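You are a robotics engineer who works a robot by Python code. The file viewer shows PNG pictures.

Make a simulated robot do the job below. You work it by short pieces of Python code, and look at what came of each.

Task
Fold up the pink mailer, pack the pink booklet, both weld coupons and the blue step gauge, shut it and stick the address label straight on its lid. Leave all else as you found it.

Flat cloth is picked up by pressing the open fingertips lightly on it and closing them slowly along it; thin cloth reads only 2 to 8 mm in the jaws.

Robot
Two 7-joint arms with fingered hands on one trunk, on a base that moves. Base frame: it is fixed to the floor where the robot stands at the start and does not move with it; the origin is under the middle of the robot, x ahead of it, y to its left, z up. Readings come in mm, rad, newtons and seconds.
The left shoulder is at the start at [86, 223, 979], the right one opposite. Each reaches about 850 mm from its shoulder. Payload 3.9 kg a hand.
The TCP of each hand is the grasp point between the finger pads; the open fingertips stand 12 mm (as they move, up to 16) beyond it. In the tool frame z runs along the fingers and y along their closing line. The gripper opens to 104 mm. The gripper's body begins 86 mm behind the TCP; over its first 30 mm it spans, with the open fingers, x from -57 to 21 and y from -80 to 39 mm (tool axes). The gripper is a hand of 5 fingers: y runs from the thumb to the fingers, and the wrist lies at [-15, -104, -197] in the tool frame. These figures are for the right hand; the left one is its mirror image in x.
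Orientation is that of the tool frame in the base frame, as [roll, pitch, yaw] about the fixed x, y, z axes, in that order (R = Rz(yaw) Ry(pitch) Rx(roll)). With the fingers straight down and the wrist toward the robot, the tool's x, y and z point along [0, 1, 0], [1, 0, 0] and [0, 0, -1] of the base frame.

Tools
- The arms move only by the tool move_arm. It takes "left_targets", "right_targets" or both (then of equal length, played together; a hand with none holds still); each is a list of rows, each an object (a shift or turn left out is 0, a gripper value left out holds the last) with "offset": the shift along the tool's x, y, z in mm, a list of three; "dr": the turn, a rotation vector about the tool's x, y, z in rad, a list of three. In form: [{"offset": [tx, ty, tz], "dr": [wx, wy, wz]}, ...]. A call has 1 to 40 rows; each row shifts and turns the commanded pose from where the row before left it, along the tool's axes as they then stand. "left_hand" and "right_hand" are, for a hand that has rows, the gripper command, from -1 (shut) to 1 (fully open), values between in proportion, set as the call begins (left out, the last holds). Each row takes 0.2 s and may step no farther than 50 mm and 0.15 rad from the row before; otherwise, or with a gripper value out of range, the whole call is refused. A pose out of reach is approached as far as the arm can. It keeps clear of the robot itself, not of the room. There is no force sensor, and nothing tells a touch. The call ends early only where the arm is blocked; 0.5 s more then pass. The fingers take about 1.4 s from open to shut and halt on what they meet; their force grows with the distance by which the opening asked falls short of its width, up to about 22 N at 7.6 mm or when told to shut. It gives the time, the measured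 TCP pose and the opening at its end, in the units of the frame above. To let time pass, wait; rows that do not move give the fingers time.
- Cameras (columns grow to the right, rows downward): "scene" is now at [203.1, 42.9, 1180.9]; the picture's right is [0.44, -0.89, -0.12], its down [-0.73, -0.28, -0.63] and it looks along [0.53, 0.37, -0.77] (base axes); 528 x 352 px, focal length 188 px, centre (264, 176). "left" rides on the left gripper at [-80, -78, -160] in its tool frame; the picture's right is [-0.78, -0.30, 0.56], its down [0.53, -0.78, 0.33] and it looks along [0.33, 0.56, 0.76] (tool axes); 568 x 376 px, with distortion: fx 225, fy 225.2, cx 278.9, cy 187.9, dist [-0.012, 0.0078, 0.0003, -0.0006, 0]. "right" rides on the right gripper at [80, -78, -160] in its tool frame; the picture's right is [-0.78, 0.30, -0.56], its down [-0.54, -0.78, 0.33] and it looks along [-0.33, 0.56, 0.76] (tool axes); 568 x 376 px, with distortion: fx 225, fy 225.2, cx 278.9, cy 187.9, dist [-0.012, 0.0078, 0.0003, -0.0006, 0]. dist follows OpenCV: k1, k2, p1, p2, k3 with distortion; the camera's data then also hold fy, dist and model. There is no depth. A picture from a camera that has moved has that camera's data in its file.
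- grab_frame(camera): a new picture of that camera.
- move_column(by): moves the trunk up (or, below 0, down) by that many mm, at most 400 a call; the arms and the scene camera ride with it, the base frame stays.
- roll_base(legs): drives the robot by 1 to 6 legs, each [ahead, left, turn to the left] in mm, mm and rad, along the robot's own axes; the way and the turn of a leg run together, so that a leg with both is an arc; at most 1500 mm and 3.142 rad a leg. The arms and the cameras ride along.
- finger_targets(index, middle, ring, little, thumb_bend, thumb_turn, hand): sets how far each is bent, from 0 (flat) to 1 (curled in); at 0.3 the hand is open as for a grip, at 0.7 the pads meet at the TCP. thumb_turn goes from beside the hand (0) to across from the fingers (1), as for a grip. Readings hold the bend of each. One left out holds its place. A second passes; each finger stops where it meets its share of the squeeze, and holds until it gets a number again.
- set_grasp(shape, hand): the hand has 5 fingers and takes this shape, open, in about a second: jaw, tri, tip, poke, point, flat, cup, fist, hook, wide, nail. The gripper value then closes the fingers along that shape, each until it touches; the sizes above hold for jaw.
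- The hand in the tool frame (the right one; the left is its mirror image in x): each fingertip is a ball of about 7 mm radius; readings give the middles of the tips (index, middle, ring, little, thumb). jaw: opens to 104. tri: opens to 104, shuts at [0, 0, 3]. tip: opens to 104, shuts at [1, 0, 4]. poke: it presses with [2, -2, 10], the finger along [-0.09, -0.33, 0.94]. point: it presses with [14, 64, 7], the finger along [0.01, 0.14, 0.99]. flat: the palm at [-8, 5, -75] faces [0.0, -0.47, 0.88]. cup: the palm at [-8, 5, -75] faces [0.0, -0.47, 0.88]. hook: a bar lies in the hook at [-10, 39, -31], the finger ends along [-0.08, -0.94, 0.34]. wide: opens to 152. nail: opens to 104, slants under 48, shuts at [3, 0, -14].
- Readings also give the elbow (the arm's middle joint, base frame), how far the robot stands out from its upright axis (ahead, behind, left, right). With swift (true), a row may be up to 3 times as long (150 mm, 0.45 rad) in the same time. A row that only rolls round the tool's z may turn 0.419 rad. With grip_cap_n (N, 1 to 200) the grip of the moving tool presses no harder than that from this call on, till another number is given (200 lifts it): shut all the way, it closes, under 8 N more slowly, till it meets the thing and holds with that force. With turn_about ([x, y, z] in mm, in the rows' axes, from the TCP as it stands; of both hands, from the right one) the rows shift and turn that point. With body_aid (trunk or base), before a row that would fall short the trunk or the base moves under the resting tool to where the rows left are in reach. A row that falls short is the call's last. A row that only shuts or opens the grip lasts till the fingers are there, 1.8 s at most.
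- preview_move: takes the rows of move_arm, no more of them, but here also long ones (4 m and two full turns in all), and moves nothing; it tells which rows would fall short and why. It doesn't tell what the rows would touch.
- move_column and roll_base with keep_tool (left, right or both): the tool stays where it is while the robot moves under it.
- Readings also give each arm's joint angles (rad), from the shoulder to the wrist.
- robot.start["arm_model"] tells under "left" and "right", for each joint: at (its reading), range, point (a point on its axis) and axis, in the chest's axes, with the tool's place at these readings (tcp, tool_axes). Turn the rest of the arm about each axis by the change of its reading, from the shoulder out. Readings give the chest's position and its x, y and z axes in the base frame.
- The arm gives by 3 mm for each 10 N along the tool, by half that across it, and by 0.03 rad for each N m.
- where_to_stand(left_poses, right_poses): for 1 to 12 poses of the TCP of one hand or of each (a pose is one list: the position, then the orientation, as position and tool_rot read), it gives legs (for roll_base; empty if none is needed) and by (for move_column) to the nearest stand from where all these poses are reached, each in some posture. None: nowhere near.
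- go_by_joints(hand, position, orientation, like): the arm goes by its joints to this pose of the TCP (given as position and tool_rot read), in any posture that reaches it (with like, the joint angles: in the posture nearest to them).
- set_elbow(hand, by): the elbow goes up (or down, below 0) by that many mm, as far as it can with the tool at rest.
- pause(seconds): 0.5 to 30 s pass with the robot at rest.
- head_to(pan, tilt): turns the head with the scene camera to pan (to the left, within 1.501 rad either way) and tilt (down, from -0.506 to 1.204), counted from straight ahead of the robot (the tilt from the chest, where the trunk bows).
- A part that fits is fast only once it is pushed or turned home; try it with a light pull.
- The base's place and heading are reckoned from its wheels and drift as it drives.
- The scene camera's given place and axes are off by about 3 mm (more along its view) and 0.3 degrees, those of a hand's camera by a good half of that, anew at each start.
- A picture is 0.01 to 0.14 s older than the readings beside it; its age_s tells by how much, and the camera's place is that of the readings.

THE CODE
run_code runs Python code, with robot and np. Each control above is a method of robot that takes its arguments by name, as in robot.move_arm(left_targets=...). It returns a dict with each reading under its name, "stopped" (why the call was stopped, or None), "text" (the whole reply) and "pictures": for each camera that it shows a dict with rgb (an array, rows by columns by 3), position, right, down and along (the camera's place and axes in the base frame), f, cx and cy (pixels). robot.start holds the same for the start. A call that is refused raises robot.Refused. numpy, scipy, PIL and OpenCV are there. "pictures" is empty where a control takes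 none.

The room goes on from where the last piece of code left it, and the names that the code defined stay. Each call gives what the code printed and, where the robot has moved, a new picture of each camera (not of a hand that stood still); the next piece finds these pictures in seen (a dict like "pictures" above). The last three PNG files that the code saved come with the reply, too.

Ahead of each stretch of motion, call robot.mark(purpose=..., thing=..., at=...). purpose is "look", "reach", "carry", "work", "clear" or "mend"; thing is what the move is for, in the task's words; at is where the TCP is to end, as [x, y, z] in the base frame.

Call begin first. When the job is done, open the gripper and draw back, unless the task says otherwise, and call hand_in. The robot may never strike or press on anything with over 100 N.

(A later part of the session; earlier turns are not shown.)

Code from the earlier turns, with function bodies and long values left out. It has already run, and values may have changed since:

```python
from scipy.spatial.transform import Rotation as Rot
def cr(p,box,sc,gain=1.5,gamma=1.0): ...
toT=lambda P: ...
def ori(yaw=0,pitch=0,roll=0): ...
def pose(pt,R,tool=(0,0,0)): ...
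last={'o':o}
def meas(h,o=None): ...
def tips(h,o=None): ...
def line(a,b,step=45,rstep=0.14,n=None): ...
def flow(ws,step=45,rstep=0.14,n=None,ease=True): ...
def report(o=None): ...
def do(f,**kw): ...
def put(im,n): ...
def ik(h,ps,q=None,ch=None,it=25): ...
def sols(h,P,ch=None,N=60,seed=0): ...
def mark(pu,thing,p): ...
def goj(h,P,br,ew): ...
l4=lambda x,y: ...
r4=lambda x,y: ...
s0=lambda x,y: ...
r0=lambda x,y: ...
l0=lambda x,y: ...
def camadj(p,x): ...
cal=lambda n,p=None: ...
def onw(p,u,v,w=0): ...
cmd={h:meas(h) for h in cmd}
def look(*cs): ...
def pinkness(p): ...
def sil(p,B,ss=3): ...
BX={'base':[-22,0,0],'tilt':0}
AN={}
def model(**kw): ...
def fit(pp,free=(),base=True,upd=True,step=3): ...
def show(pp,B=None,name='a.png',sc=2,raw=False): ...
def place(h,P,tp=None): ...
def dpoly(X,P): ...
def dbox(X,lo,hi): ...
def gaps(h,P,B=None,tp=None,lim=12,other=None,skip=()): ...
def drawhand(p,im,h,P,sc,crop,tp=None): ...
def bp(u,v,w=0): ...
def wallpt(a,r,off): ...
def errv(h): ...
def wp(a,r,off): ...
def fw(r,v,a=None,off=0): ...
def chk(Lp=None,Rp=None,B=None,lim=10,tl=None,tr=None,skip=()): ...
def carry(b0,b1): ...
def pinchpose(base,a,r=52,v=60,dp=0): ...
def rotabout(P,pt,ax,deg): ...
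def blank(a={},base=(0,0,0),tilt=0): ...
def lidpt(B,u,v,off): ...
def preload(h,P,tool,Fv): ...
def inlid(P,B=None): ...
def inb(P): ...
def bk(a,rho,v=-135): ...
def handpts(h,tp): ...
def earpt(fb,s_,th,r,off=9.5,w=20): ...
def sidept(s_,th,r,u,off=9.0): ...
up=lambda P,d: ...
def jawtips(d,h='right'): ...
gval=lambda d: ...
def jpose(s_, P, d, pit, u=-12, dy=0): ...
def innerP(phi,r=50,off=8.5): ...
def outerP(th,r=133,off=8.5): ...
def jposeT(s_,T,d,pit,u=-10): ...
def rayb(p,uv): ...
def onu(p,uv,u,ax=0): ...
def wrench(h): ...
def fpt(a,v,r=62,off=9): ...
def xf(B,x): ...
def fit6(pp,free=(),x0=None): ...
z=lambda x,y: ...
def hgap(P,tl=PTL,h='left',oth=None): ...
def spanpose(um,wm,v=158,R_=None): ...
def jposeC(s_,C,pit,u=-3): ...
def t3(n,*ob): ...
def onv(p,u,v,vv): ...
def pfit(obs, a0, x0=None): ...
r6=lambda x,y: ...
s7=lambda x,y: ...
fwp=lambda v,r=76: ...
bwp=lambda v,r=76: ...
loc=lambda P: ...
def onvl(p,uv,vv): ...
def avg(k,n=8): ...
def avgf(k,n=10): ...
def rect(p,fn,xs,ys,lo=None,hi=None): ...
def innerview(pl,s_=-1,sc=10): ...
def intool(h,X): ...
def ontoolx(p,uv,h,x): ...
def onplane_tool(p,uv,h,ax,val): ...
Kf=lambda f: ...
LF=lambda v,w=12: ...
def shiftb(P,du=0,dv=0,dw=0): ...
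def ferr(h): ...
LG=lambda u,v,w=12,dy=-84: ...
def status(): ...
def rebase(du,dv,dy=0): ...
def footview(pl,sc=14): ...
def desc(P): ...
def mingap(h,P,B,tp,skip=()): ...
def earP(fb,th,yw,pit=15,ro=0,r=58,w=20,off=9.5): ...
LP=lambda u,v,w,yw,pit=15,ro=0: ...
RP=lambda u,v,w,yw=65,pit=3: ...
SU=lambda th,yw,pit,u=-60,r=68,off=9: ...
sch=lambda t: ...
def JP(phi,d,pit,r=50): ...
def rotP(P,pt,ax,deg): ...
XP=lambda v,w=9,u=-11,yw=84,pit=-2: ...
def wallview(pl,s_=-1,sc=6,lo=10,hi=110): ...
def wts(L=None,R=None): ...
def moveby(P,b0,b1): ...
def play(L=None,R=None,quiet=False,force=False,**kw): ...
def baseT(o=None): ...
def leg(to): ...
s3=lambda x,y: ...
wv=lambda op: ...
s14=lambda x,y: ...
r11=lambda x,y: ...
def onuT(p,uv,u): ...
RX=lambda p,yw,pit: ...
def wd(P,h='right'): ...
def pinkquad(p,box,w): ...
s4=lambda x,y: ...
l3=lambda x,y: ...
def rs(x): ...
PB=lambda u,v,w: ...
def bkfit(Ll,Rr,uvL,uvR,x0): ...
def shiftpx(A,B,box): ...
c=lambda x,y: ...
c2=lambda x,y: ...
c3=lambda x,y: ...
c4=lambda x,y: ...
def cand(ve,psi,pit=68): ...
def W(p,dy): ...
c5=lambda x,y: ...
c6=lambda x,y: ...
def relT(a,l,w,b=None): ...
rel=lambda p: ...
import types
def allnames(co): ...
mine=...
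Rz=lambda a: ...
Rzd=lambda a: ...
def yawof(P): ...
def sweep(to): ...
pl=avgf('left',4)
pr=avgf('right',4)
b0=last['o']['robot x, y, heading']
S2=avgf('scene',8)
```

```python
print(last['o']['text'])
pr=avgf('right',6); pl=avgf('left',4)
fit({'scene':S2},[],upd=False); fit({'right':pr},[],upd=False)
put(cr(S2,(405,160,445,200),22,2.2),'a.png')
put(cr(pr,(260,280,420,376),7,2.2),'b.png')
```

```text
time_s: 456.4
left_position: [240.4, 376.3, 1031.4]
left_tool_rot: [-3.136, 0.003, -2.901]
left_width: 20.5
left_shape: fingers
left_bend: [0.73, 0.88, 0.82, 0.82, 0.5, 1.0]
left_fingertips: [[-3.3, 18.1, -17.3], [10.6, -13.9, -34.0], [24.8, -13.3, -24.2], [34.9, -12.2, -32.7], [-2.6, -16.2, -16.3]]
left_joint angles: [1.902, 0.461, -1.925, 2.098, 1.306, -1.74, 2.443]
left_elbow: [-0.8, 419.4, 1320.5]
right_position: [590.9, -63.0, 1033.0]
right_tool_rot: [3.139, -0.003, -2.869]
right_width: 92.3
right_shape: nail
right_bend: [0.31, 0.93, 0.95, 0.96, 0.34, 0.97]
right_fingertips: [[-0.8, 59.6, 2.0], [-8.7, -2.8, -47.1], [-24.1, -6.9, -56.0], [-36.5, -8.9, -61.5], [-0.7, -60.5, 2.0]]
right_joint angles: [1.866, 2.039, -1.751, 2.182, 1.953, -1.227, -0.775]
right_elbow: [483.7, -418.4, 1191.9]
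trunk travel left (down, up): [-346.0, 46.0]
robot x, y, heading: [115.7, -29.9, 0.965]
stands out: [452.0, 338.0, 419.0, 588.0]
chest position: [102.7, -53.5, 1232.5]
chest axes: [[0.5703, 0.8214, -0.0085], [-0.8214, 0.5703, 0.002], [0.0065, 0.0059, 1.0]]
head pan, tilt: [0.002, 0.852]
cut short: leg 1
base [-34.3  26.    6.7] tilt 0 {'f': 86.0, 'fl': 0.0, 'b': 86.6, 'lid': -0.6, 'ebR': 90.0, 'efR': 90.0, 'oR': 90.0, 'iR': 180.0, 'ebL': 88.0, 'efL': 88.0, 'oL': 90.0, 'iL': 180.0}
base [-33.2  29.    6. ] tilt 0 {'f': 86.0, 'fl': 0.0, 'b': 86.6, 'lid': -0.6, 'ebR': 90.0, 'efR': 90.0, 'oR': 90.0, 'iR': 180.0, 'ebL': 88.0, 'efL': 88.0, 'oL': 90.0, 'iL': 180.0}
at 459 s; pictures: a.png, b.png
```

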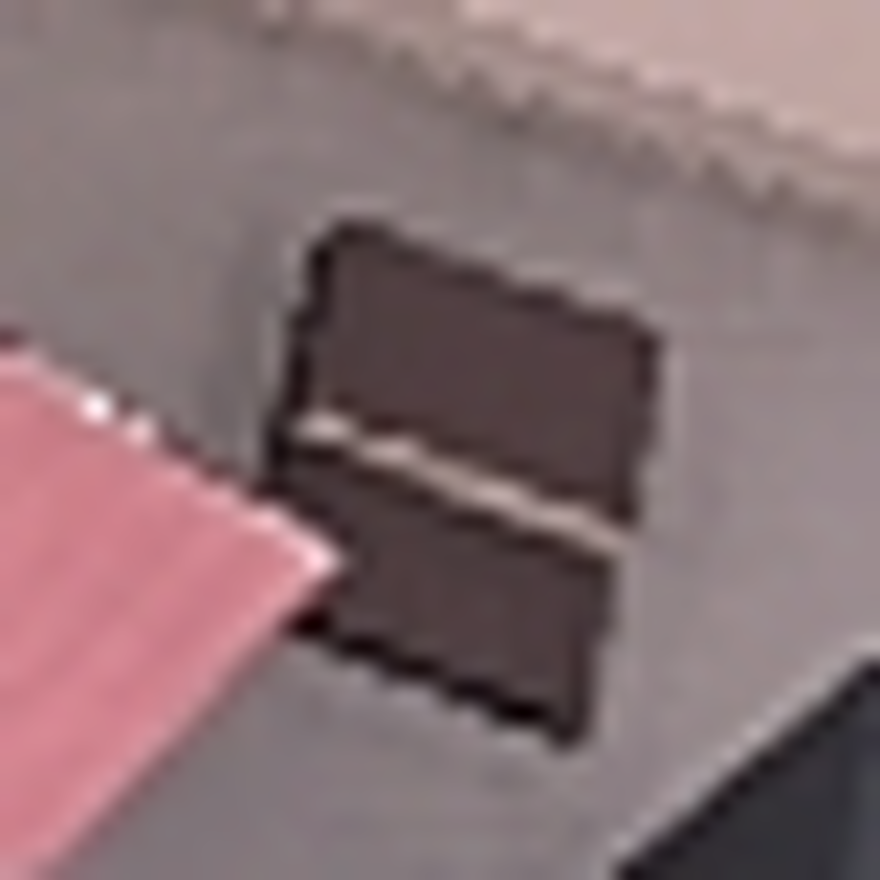

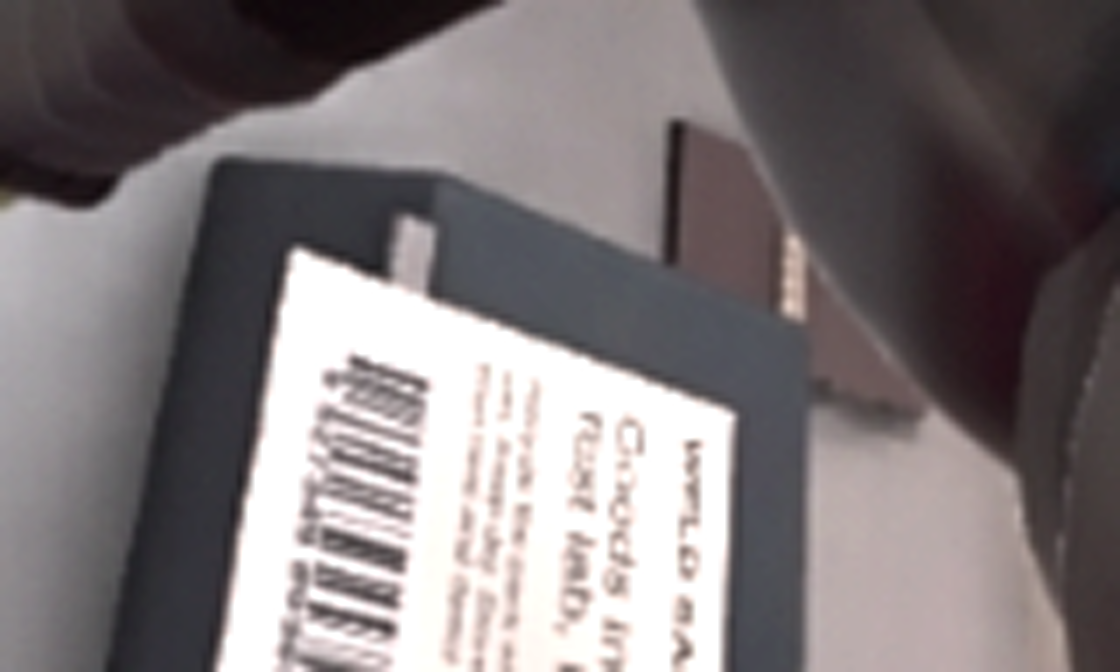

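```python
c7=lambda x,y:(405+x/22-0.5,160+y/22-0.5); c8=lambda x,y:(260+x/7-0.5,280+y/7-0.5)
for nm,(x_,y_) in dict(BL=(345,215),BR=(665,330),FR=(588,715),b1=(305,422),b2=(628,542)).items():
    print(nm,onw(S2,*c7(x_,y_),3.5).round(1))
print('R FL',onw(pr,*c8(685,122),3.5).round(1),'BR',onw(pr,*c8(925,412),3.5).round(1))
print('disp',onw(pr,*c8(218,158),-2.5).round(1),[onw(pr,*c8(*q),w_).round(1) for q in ((440,175),(808,322),(293,247),(737,413)) for w_ in (60,72)])
for q in ((1445,780),(1455,985),(1440,555),(600,575),(1100,905),(1235,995)):
    print(q,onw(S2,q[0]/3-0.5,q[1]/3-0.5,-2.5).round(1))
print('gauge',[onw(pl,*q,w_).round(1) for q,w_ in (((357,126),3.5),((372,141),3.5),((407,83),15.5),((427,96),15.5))])
show({'scene':S2,'right':pr},name='a.png',sc=3)
```

```text
BL [ 407.6 -212.3    3.5]
BR [ 407.6 -261.9    3.5]
FR [ 304.1 -257.4    3.5]
b1 [ 348.7 -212.     3.5]
b2 [ 349.1 -260.1    3.5]
R FL [ 297.4 -208.6    3.5] BR [ 400.3 -257.4    3.5]
disp [ 152.3 -252.9   -2.5] [array([ 159.1, -251.6,   60. ]), array([ 147.8, -253.6,   72. ]), array([ 270.8, -254.6,   60. ]), array([ 254.2, -256.5,   72. ]), array([ 126.2, -271.1,   60. ]), array([ 116.5, -272.2,   72. ]), array([ 247.6, -275.6,   60. ]), array([ 232.1, -276.5,   72. ])]
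(1445, 780) [ 120.5 -395.    -2.5]
(1455, 985) [ -62.1 -391.9   -2.5]
(1440, 555) [ 451.1 -406.6   -2.5]
(600, 575) [-155.7  441.5   -2.5]
(1100, 905) [-161.2 -153.9   -2.5]
(1235, 995) [-162.7 -253.9   -2.5]
gauge [array([-30.9, 453. ,   3.5]), array([-32.3, 414.1,   3.5]), array([ 53.6, 444.8,  15.5]), array([ 52.4, 407.2,  15.5])]
at 459 s; pictures: a.png
```

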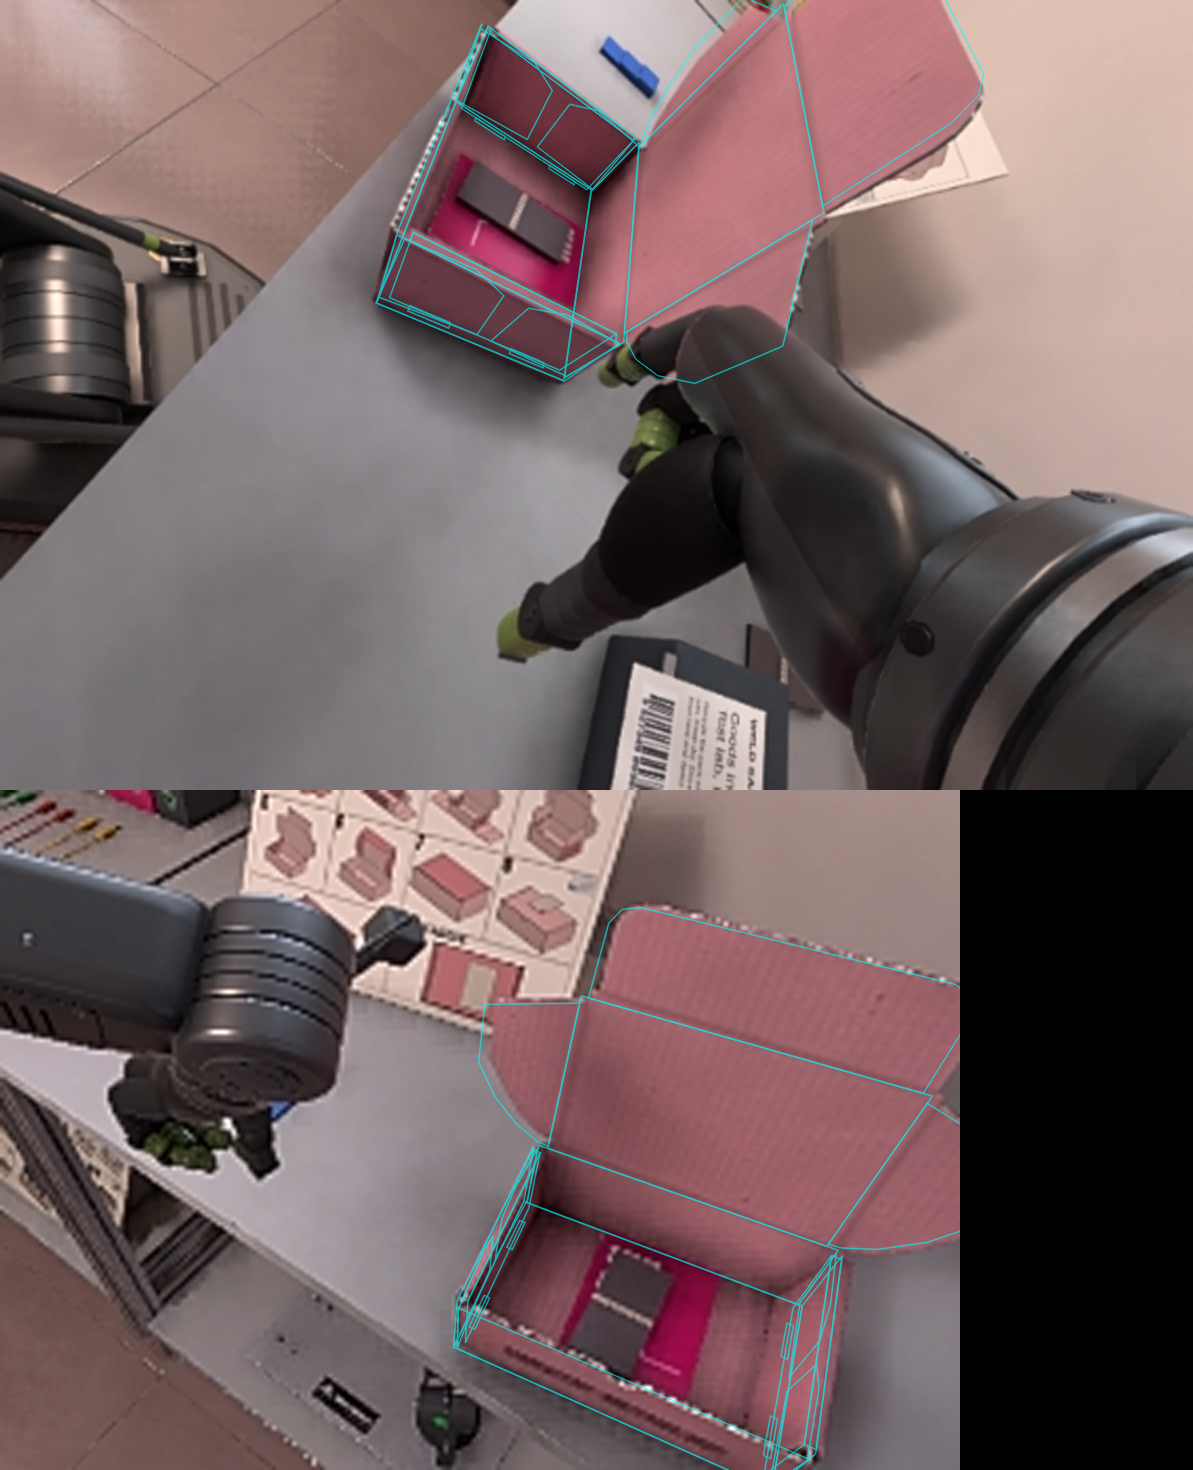

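```python
fit({'scene':S2,'right':pr},['lid'],upd=True); B=model(**AN)
def RN(u,v,w,yaw=88.5,lean=0,pit=1.3):
    # right hand, closing line along v, wrist leaned toward the robot by 'lean', index side lower by 'pit'
    R_=ori(yaw); R_=R_@Rot.from_rotvec([0,-np.radians(lean),0]).as_matrix()
    R_=R_@Rot.from_rotvec([np.radians(pit),0,0]).as_matrix()
    return (np.array([u,v,w],float),R_)
P=RN(0,0,0,lean=20,pit=5); print(P[1]@np.array([-15,-104,-197]),P[1]@np.array([0,30,0]),P[1]@np.array([80,-78,-160]))
for u_,ln in ((351,25),(335,20),(325,15),(318,12),(312,10),(260,0),(275,0),(285,0)):
    v_=-234.5 if u_>300 else -180
    print(u_,ln,wd(RN(u_,v_,-4,lean=ln),'right'))
print(wd(pose(bp(0,-10,15),ori(97)),'right'))
```

```text
base [-33.5  27.8   6. ] tilt 0 {'f': 86.0, 'fl': 0.0, 'b': 86.6, 'lid': -0.6, 'ebR': 90.0, 'efR': 90.0, 'oR': 90.0, 'iR': 180.0, 'ebL': 88.0, 'efL': 88.0, 'oL': 90.0, 'iL': 180.0}
[-58.4 -84.9 198.1] [ 1.7 29.9 -2.5] [-133.6  -60.3  128.8]
351 25 596
335 20 596
325 15 601
318 12 604
312 10 605
260 0 579
275 0 593
285 0 603
332
at 459 s; pictures: none, as the robot has not moved
```

```python
ws=[cmd['right'],RN(110,-255,140,86,3),RN(235,-250,125,88,10),RN(305,-238,88,88.5,16),RN(326,-236.5,32,88.5,18)]
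R=flow(ws,40); print(len(R),[wd(p,'right') for p in R])
tr=np.array([[0,35,-9],[-8.7,-2.8,-47.1],[-24.1,-6.9,-56.0],[-36.5,-8.9,-61.5],[0,-36,-9]])
print([mingap('right',p,B,tr) for p in R[:6]])
mark('reach','right weld coupon',RN(328,-234.5,-5))
play(None,R,right_hand=58/52-1,grip_cap_n=14); print(tips('right')[[0,4]].round(1)); print(last['o']['right_fingertips'],last['o']['right_bend'])
pr=avgf('right',6); put(cr(pr,(170,130,350,310),7,2),'a.png')
```

```text
12 [340, 371, 401, 428, 454, 481, 506, 529, 552, 566, 580, 585]
[(52, 'wR-m1'), (48, 'wR-i1'), (54, 'wR-i1'), (63, 'disp-t2'), (60, 'disp-t2'), (56, 'disp-t2')]
left tcp [-158.2  311.3  148.2] err [ 4.7  3.  -1.8] rot err 0.009 w 20.5 elbow [-369.9  438.9  440.5] q [1.89, 0.459, -1.934, 2.096, 1.293, -1.733, 2.449]
right tcp [ 328.8 -234.    32.1] err [2.8 2.5 0.1] rot err 0.008 w 57.6 elbow [  -7.9 -373.1  326.4] q [1.4, 1.206, -1.808, 0.85, 2.505, -0.906, -1.792]
t 462.6 stopped None ["right joints allow a turn about the tool's z of: [0.698, -0.524]"]
[[ 326.3 -198.1   37.6]
 [ 324.8 -270.4   40.1]]
[[1.8, 35.6, -7.0], [-8.7, -2.8, -47.1], [-24.1, -6.9, -56.0], [-36.5, -8.9, -61.5], [0.4, -36.7, -7.8]] [0.52, 0.93, 0.95, 0.96, 0.38, 1.0]
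at 463 s; pictures: scene, right, a.png
```

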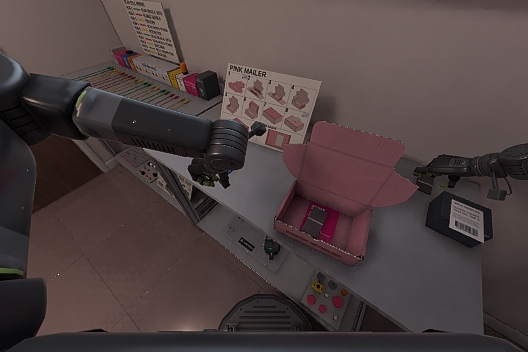

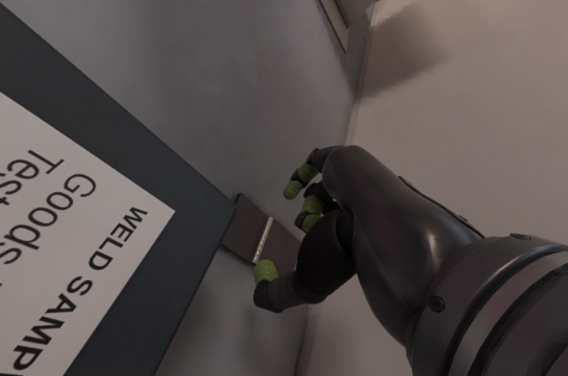

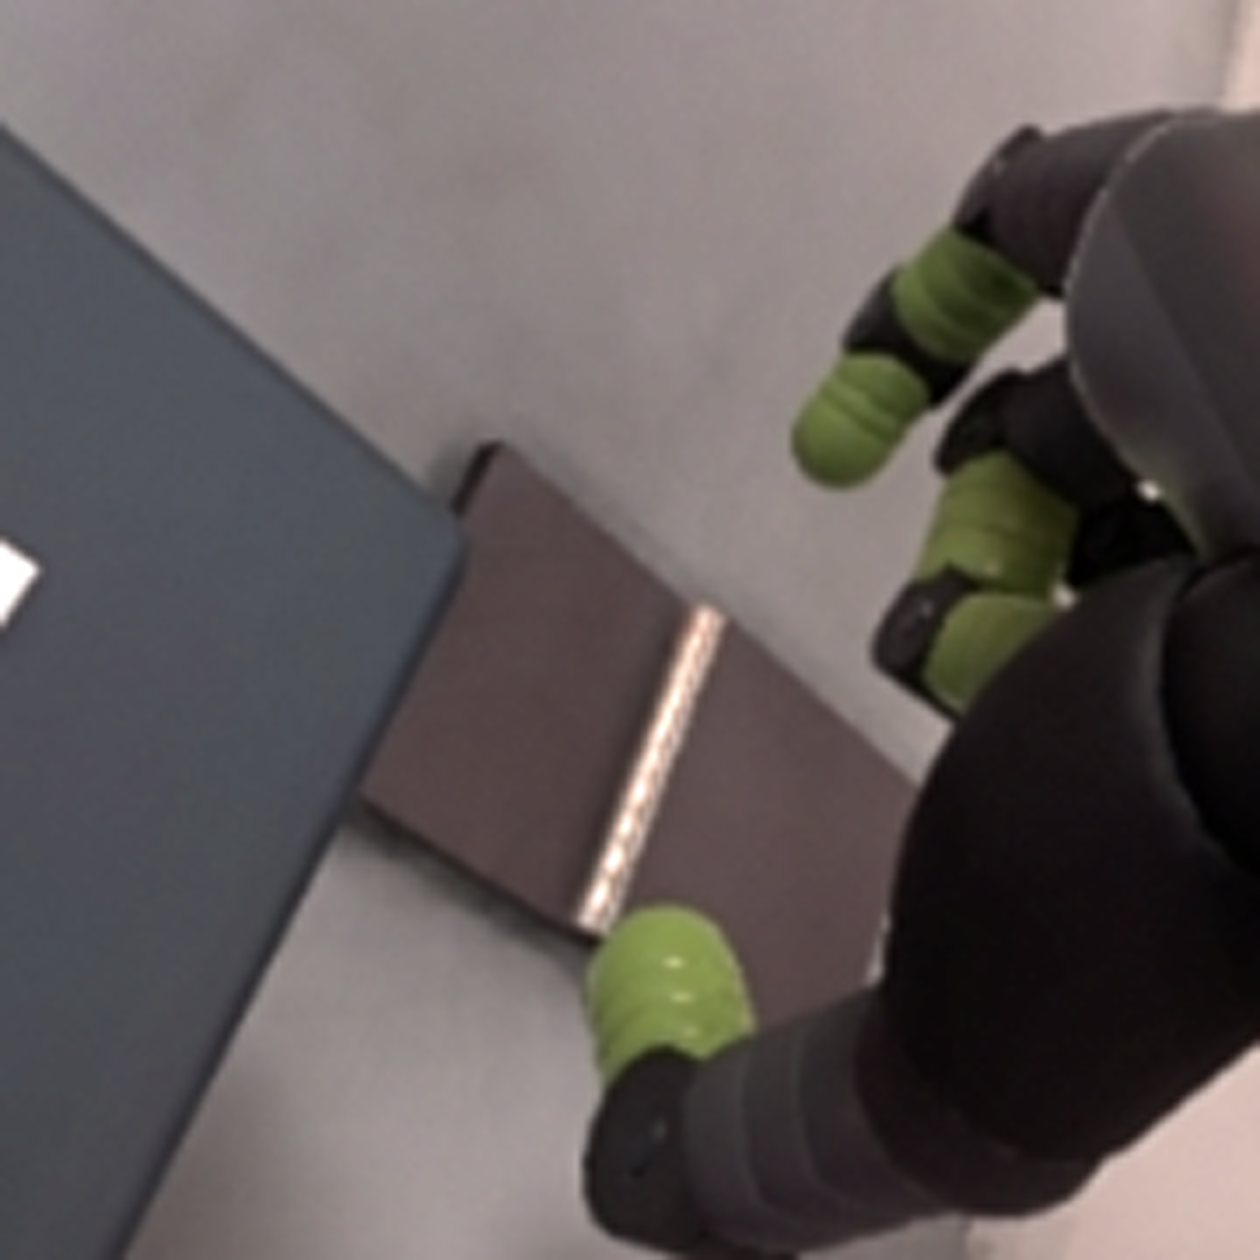

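```python
c9=lambda x,y:(170+x/7-0.5,130+y/7-0.5)
for nm,(x_,y_) in dict(FL=(500,443),b1=(712,610),b2=(592,925),eL=(912,780),eR=(365,797)).items():
    print(nm,[onw(pr,*c9(x_,y_),w_).round(1) for w_ in (1.5,3.5,5.5)])
print('disp corner',[onw(pr,*c9(465,540),w_).round(1) for w_ in (60,66,72)])
S2=avgf('scene',8); prL=pr; SL=S2
put(cr(S2,(405,150,505,255),10,1.8),'a.png'); put(cr(pr,(0,0,284,376),3,1.5),'b.png')
```

```text
FL [array([ 301.5, -207.7,    1.5]), array([ 300.3, -208.9,    3.5]), array([ 299. , -210.1,    5.5])]
b1 [array([ 347.9, -205.9,    1.5]), array([ 346. , -207.1,    3.5]), array([ 344.2, -208.4,    5.5])]
b2 [array([ 346.5, -255.3,    1.5]), array([ 344.7, -256. ,    3.5]), array([ 342.9, -256.6,    5.5])]
eL [array([ 405.1, -205.6,    1.5]), array([ 402.5, -206.8,    3.5]), array([ 400. , -208.1,    5.5])]
eR [array([ 305.4, -256.7,    1.5]), array([ 304.1, -257.3,    3.5]), array([ 302.7, -257.9,    5.5])]
disp corner [array([ 265.4, -252.4,   60. ]), array([ 261.6, -255.5,   66. ]), array([ 257.8, -258.6,   72. ])]
at 463 s; pictures: a.png, b.png
```

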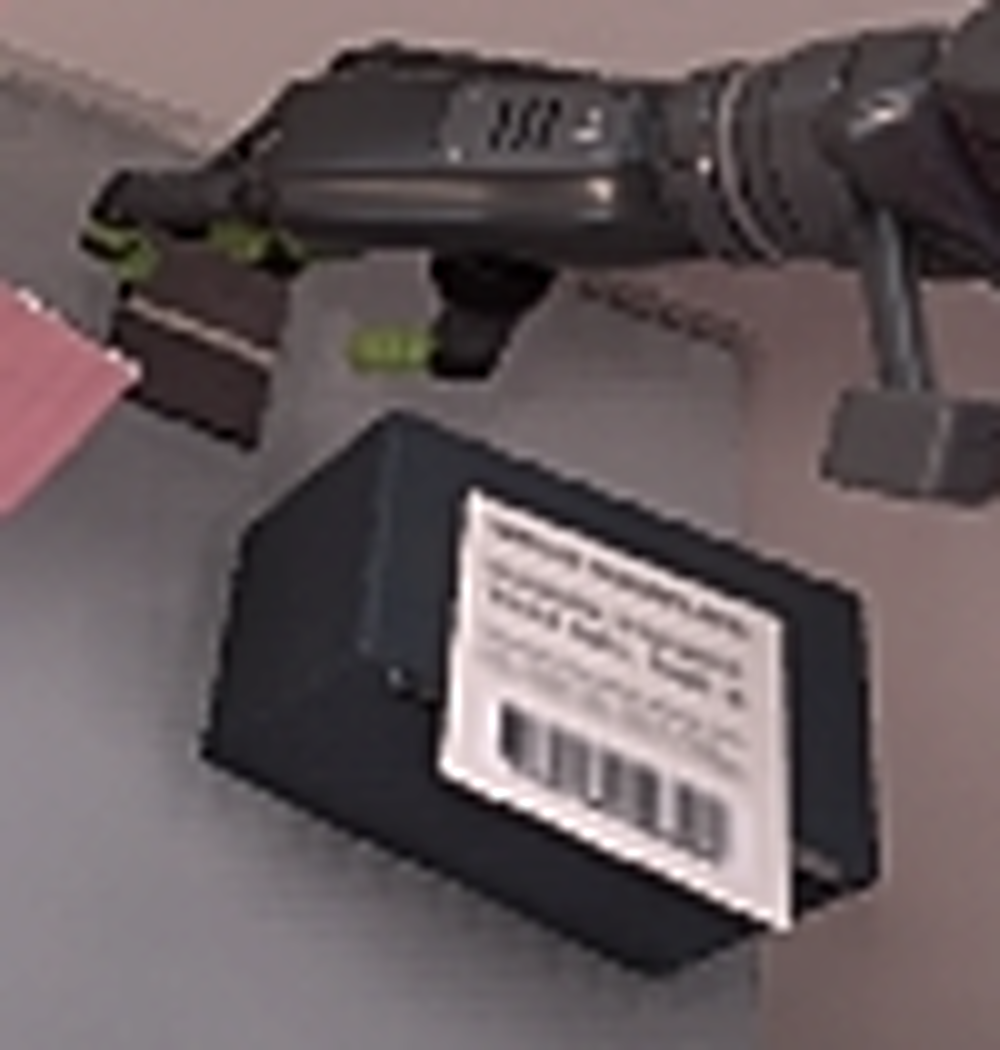

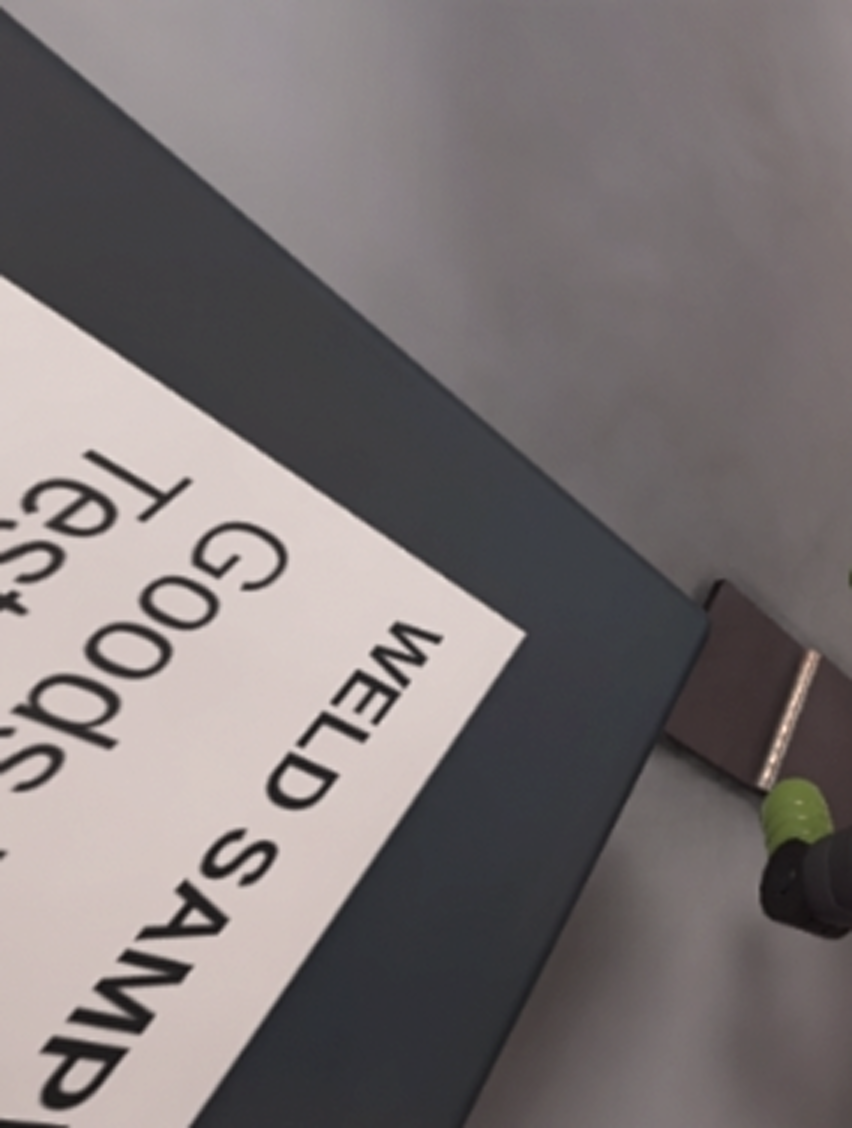

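```python
G=RN(326,-235.2,-4.8,89.5,18)
R=line(cmd['right'],up(G,9),n=3)+[up(G,3),G]
play(None,R,right_hand=56/52-1 if False else 57.9/52-1); print(tips('right')[[0,4]].round(1)); print(last['o']['right_fingertips'],last['o']['right_bend'])
pr=avgf('right',6); put(cr(pr,(170,130,350,310),7,2),'a.png')
```

```text
left tcp [-159.7  311.7  147.7] err [ 3.3  3.3 -2.3] rot err 0.008 w 20.5 elbow [-369.4  438.6  438. ] q [1.908, 0.464, -1.92, 2.1, 1.311, -1.742, 2.44]
right tcp [ 328.  -232.    -1.2] err [2.  3.2 3.6] rot err 0.016 w 57.1 elbow [  -1.9 -366.2  299.9] q [1.274, 1.168, -1.698, 0.782, 2.527, -0.913, -1.861]
t 463.8 stopped None ["right joints allow a turn about the tool's z of: [0.698, -0.349]"]
[[ 326.6 -196.6    4.7]
 [ 324.5 -268.6    6.4]]
[[0.1, 35.3, -6.4], [-8.7, -2.8, -47.1], [-24.1, -6.9, -56.0], [-36.5, -8.9, -61.5], [0.4, -36.7, -7.8]] [0.52, 0.93, 0.95, 0.96, 0.38, 1.0]
at 464 s; pictures: scene, right, a.png
```

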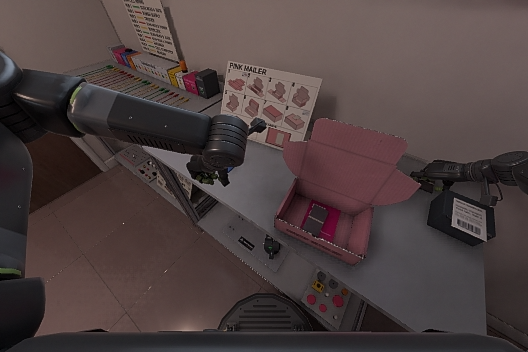

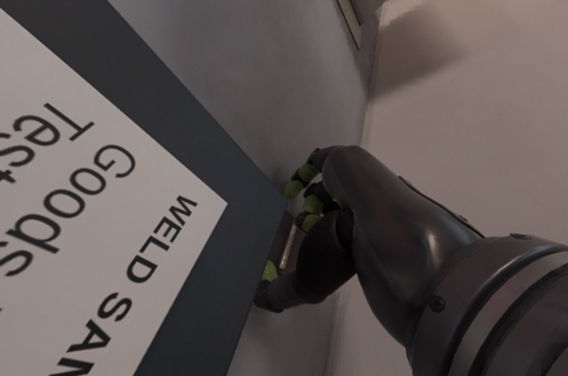

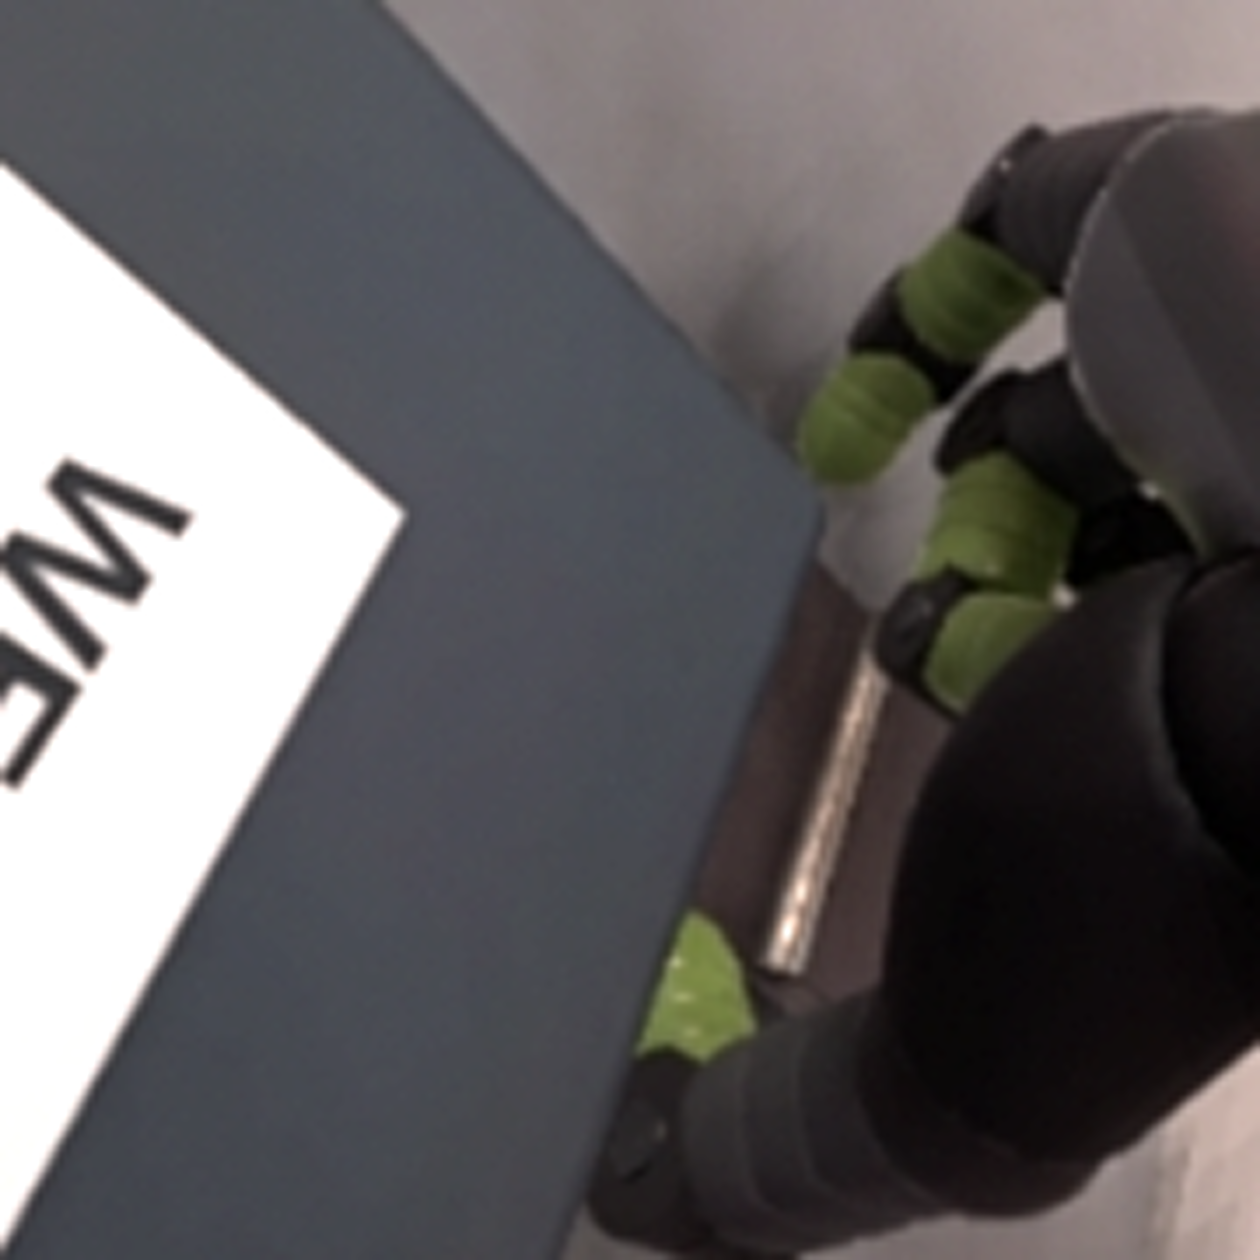

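```python
G=up(cmd['right'],-0.8)
mark('carry','right weld coupon',RN(243,-168,-5))
play(None,[G]*4,right_hand=-1,grip_cap_n=14); print(tips('right')[[0,4]].round(1)); print(last['o']['right_fingertips'],last['o']['right_bend'])
NP=np.array([0,0,-6.5])
n0=G[0]+G[1]@NP
def NPose(d,lean,yaw=89.5):
    R_=RN(0,0,0,yaw,lean)[1]; return (n0+np.array(d,float)-R_@NP,R_)
ws=[G,NPose((-6,30,0),17),NPose((-20,58,0),14),NPose((-50,65,0),7),NPose((-84,65,0),0)]
R=flow(ws,16,0.06); print(len(R))
if 41<last['o']['right_width']<52:
    play(None,R); print(tips('right')[[0,4]].round(1)); print(last['o']['right_fingertips'],last['o']['right_bend'])
pr=avgf('right',6); put(cr(pr,(170,130,350,310),7,2),'a.png')
```

```text
left tcp [-157.3  310.4  147.8] err [ 5.7  2.  -2.2] rot err 0.010 w 20.5 elbow [-371.3  435.3  438.6] q [1.908, 0.463, -1.922, 2.098, 1.311, -1.742, 2.44]
right tcp [ 328.7 -234.4   -7.1] err [ 2.7  0.8 -1.5] rot err 0.008 w 42.7 elbow [  -2.  -364.2  298.2] q [1.269, 1.164, -1.702, 0.78, 2.524, -0.906, -1.862]
t 465.1 stopped None ["right joints allow a turn about the tool's z of: [0.698, -0.349]"]
[[ 323.3 -205.3    5.7]
 [ 322.8 -264.1    6.4]]
[[1.6, 28.8, -14.4], [-8.5, -3.1, -50.0], [-25.5, -6.7, -58.6], [-36.1, -8.1, -64.4], [1.1, -30.0, -14.0]] [0.63, 0.95, 0.97, 0.98, 0.4, 1.0]
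11
left tcp [-157.3  310.8  147.6] err [ 5.7  2.4 -2.4] rot err 0.007 w 20.5 elbow [-371.3  435.3  438.6] q [1.908, 0.463, -1.92, 2.098, 1.311, -1.742, 2.44]
right tcp [ 242.9 -168.    -4.1] err [3.  2.1 1.8] rot err 0.004 w 42.8 elbow [  -2.7 -371.2  310. ] q [1.342, 1.201, -1.752, 1.072, 2.374, -0.981, -1.44]
t 467.7 stopped None ["right joints allow a turn about the tool's z of: [0.524, -0.698]"]
[[ 241.6 -138.9    9.8]
 [ 241.5 -197.7   10.5]]
[[1.6, 28.8, -14.4], [-9.4, -1.4, -57.6], [-24.9, -5.0, -64.9], [-37.2, -5.0, -69.7], [1.1, -30.0, -14.0]] [0.63, 1.0, 1.0, 1.0, 0.41, 1.0]
at 468 s; pictures: scene, right, a.png
```

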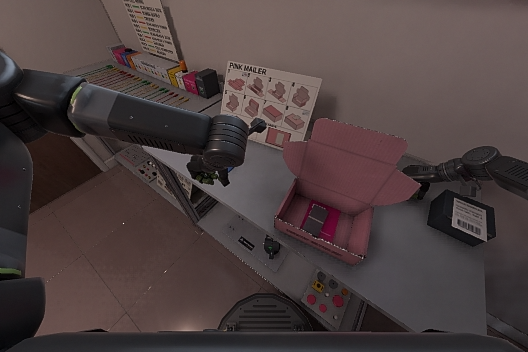

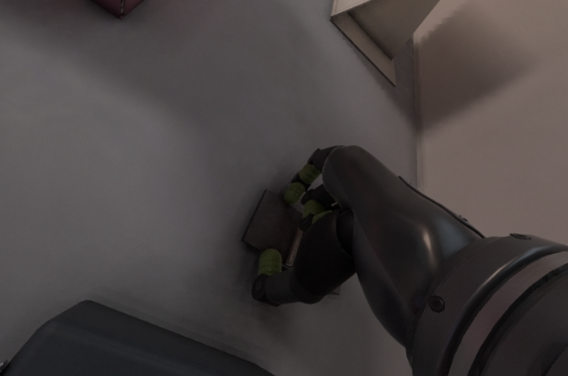

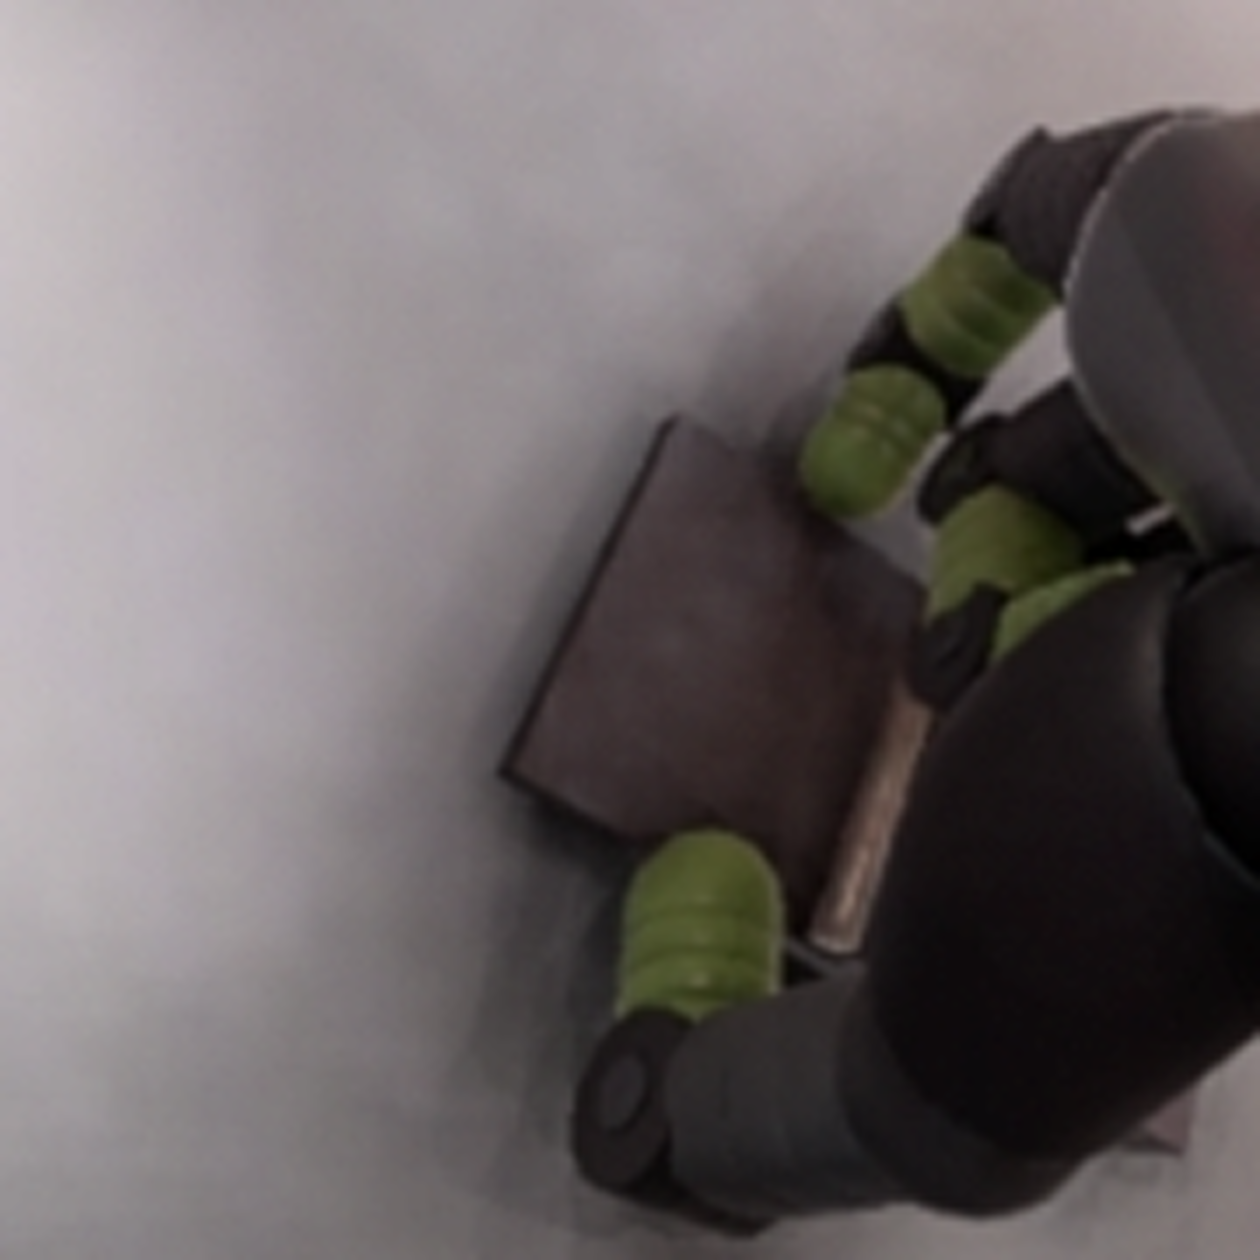

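```python
for nm,(x_,y_) in dict(FL=(680,415),FRt=(515,765),FRb=(500,772),BR=(1185,1140),b2=(835,945)).items():
    print(nm,[onw(pr,*c9(x_,y_),w_).round(1) for w_ in (3.5,6,8,10)])
print([onw(prL,*c9(x_,y_),3.5).round(1) for x_,y_ in ((870,975),(888,915))])
```

```text
FL [array([ 217.1, -141.6,    3.5]), array([ 216.1, -143.2,    6. ]), array([ 215.4, -144.5,    8. ]), array([ 214.6, -145.8,   10. ])]
FRt [array([ 215. , -189.4,    3.5]), array([ 214.1, -190.2,    6. ]), array([ 213.4, -190.9,    8. ]), array([ 212.6, -191.6,   10. ])]
FRb [array([ 213.8, -190.8,    3.5]), array([ 212.9, -191.6,    6. ]), array([ 212.2, -192.3,    8. ]), array([ 211.5, -192.9,   10. ])]
BR [array([ 317.6, -190.9,    3.5]), array([ 315. , -191.7,    6. ]), array([ 313. , -192.4,    8. ]), array([ 310.9, -193. ,   10. ])]
b2 [array([ 259.2, -190.1,    3.5]), array([ 257.6, -190.9,    6. ]), array([ 256.3, -191.6,    8. ]), array([ 255. , -192.3,   10. ])]
[array([ 404.8, -239.4,    3.5]), array([ 405.4, -229.3,    3.5])]
at 468 s; pictures: none, as the robot has not moved
```

```python
G0=cmd['right']; G=RN(267.7,-169.4,-8.0,89.5,0,1.3)
mark('reach','right weld coupon',RN(270,-167,-7))
R=[up(G0,0.0),(G0[0]+[6,0,2],G[1]),(G[0]+[-6,0,4.5],G[1]),(G[0]+[0,0,3],G[1]),G]
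play(None,R,right_hand=55/52-1); print(tips('right')[[0,4]].round(1))
play(None,[G]*4,right_hand=-1,grip_cap_n=17); print(tips('right')[[0,4]].round(1)); print(last['o']['right_fingertips'],last['o']['right_bend'])
pr=avgf('right',6); put(cr(pr,(170,130,350,310),7,2.5),'a.png'); pr0=pr
```

```text
left tcp [-158.7  311.   148.6] err [ 4.3  2.6 -1.4] rot err 0.007 w 20.5 elbow [-368.1  434.9  436.2] q [1.906, 0.461, -1.92, 2.096, 1.311, -1.744, 2.442]
right tcp [ 268.  -166.5   -3.4] err [0.3 2.9 4.6] rot err 0.014 w 55.1 elbow [   6.1 -344.7  299.8] q [1.316, 1.101, -1.71, 0.862, 2.417, -1.079, -1.52]
t 470.0 stopped None ["right joints allow a turn about the tool's z of: [0.698, -0.349]"]
[[ 268.6 -130.5    5.5]
 [ 268.  -201.3    7.4]]
left tcp [-158.3  311.6  148.5] err [ 4.6  3.2 -1.5] rot err 0.007 w 20.5 elbow [-369.2  436.9  436.3] q [1.908, 0.463, -1.92, 2.1, 1.311, -1.742, 2.44]
right tcp [ 268.8 -168.7   -9. ] err [ 1.1  0.7 -1. ] rot err 0.007 w 43.7 elbow [   6.9 -342.5  300.4] q [1.311, 1.098, -1.716, 0.862, 2.414, -1.07, -1.518]
t 471.3 stopped None ["right joints allow a turn about the tool's z of: [0.698, -0.349]"]
[[ 268.6 -139.1    4.6]
 [ 267.2 -198.1    5.6]]
[[0.6, 29.4, -14.1], [-8.1, -4.0, -54.3], [-24.7, -7.3, -61.0], [-35.5, -6.1, -66.9], [1.4, -29.6, -14.0]] [0.62, 0.97, 0.99, 1.0, 0.41, 1.0]
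at 471 s; pictures: scene, right, a.png
```

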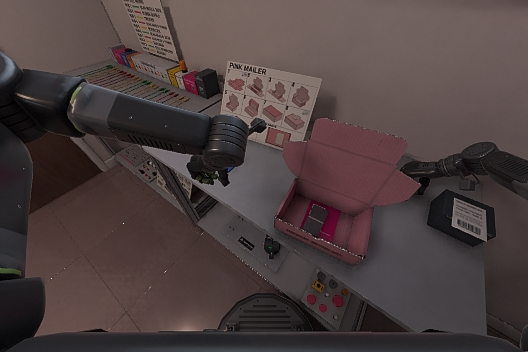

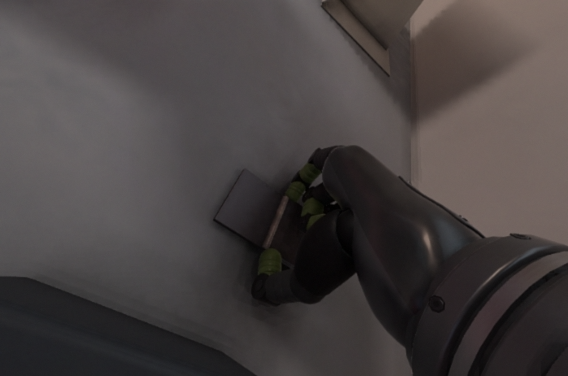

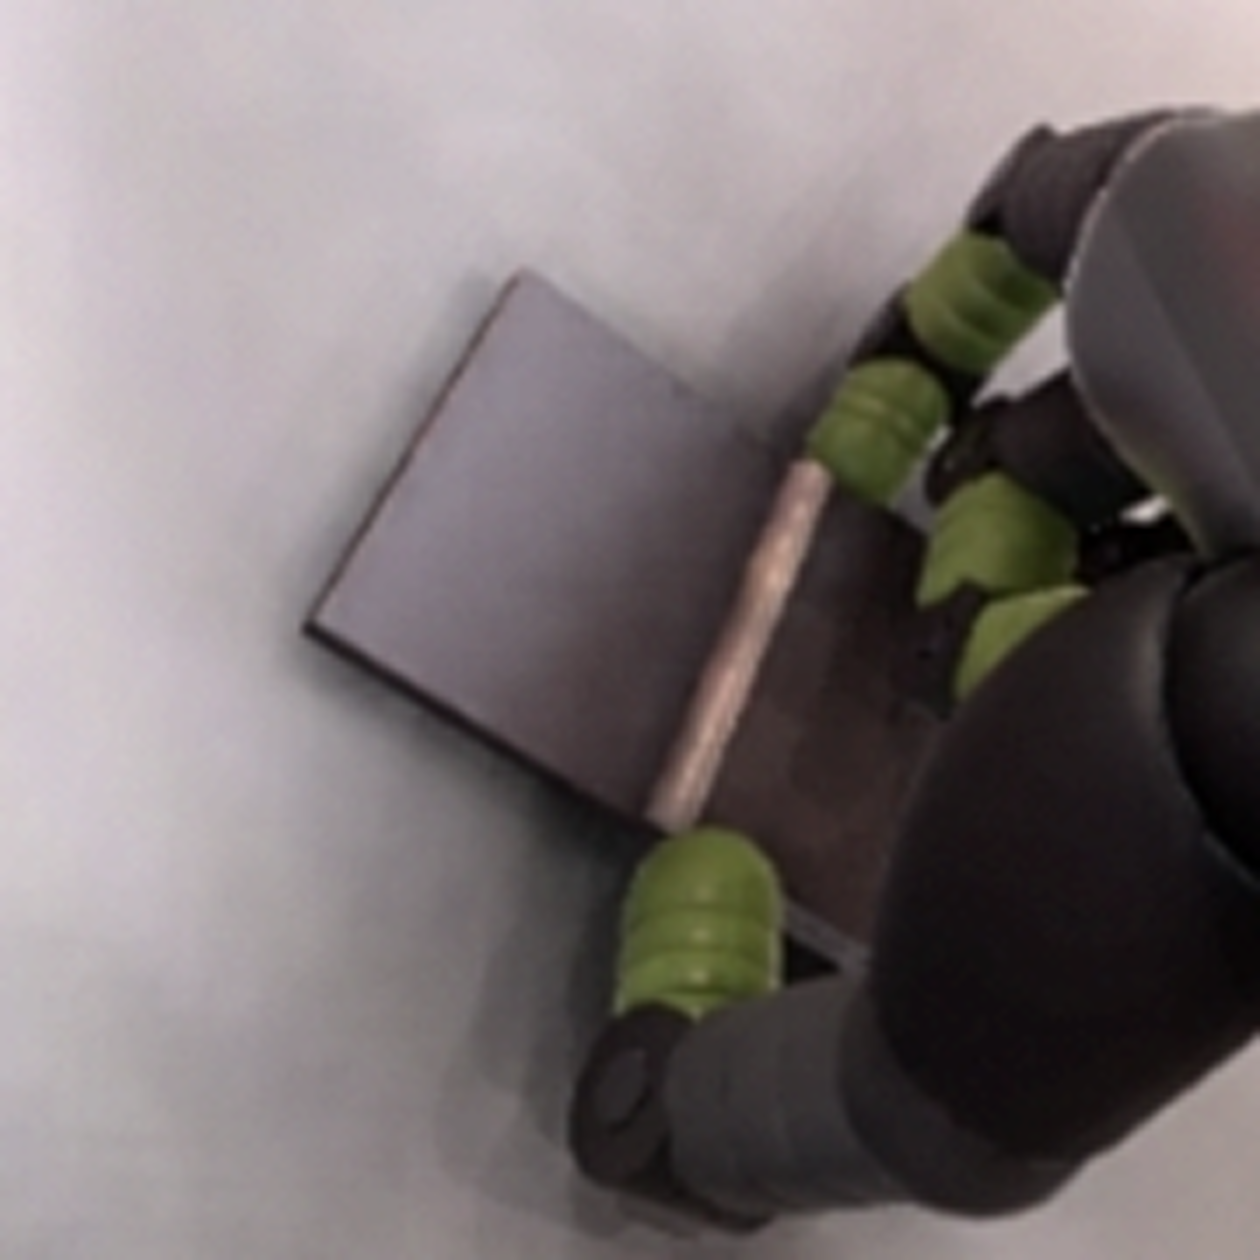

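```python
G=cmd['right']
mark('carry','right weld coupon',pose(bp(0,-20,14),ori(96)))
play(None,[up(G,d) for d in (4,9,12)]); print(tips('right')[[0,4]].round(1)); print(last['o']['right_fingertips'],last['o']['right_bend'])
pr=avgf('right',6); put(cr(pr,(170,130,350,310),7,2.5),'a.png')
```

```text
left tcp [-158.3  311.6  148.5] err [ 4.6  3.2 -1.5] rot err 0.008 w 20.5 elbow [-372.7  437.2  434.7] q [1.908, 0.464, -1.92, 2.101, 1.311, -1.742, 2.442]
right tcp [ 269.2 -165.9    2.7] err [ 1.5  3.5 -1.3] rot err 0.006 w 43.5 elbow [   7.1 -347.   303.4] q [1.339, 1.114, -1.714, 0.89, 2.388, -1.08, -1.485]
t 472.5 stopped None ["right joints allow a turn about the tool's z of: [0.698, -0.349]"]
[[ 269.  -136.2   16.3]
 [ 267.9 -195.7   17.4]]
[[0.6, 29.4, -14.1], [-8.5, -2.0, -59.1], [-25.1, -4.6, -65.3], [-36.8, -5.4, -69.8], [1.1, -30.1, -14.1]] [0.62, 1.0, 1.0, 1.0, 0.41, 1.0]
at 473 s; pictures: scene, right, a.png
```

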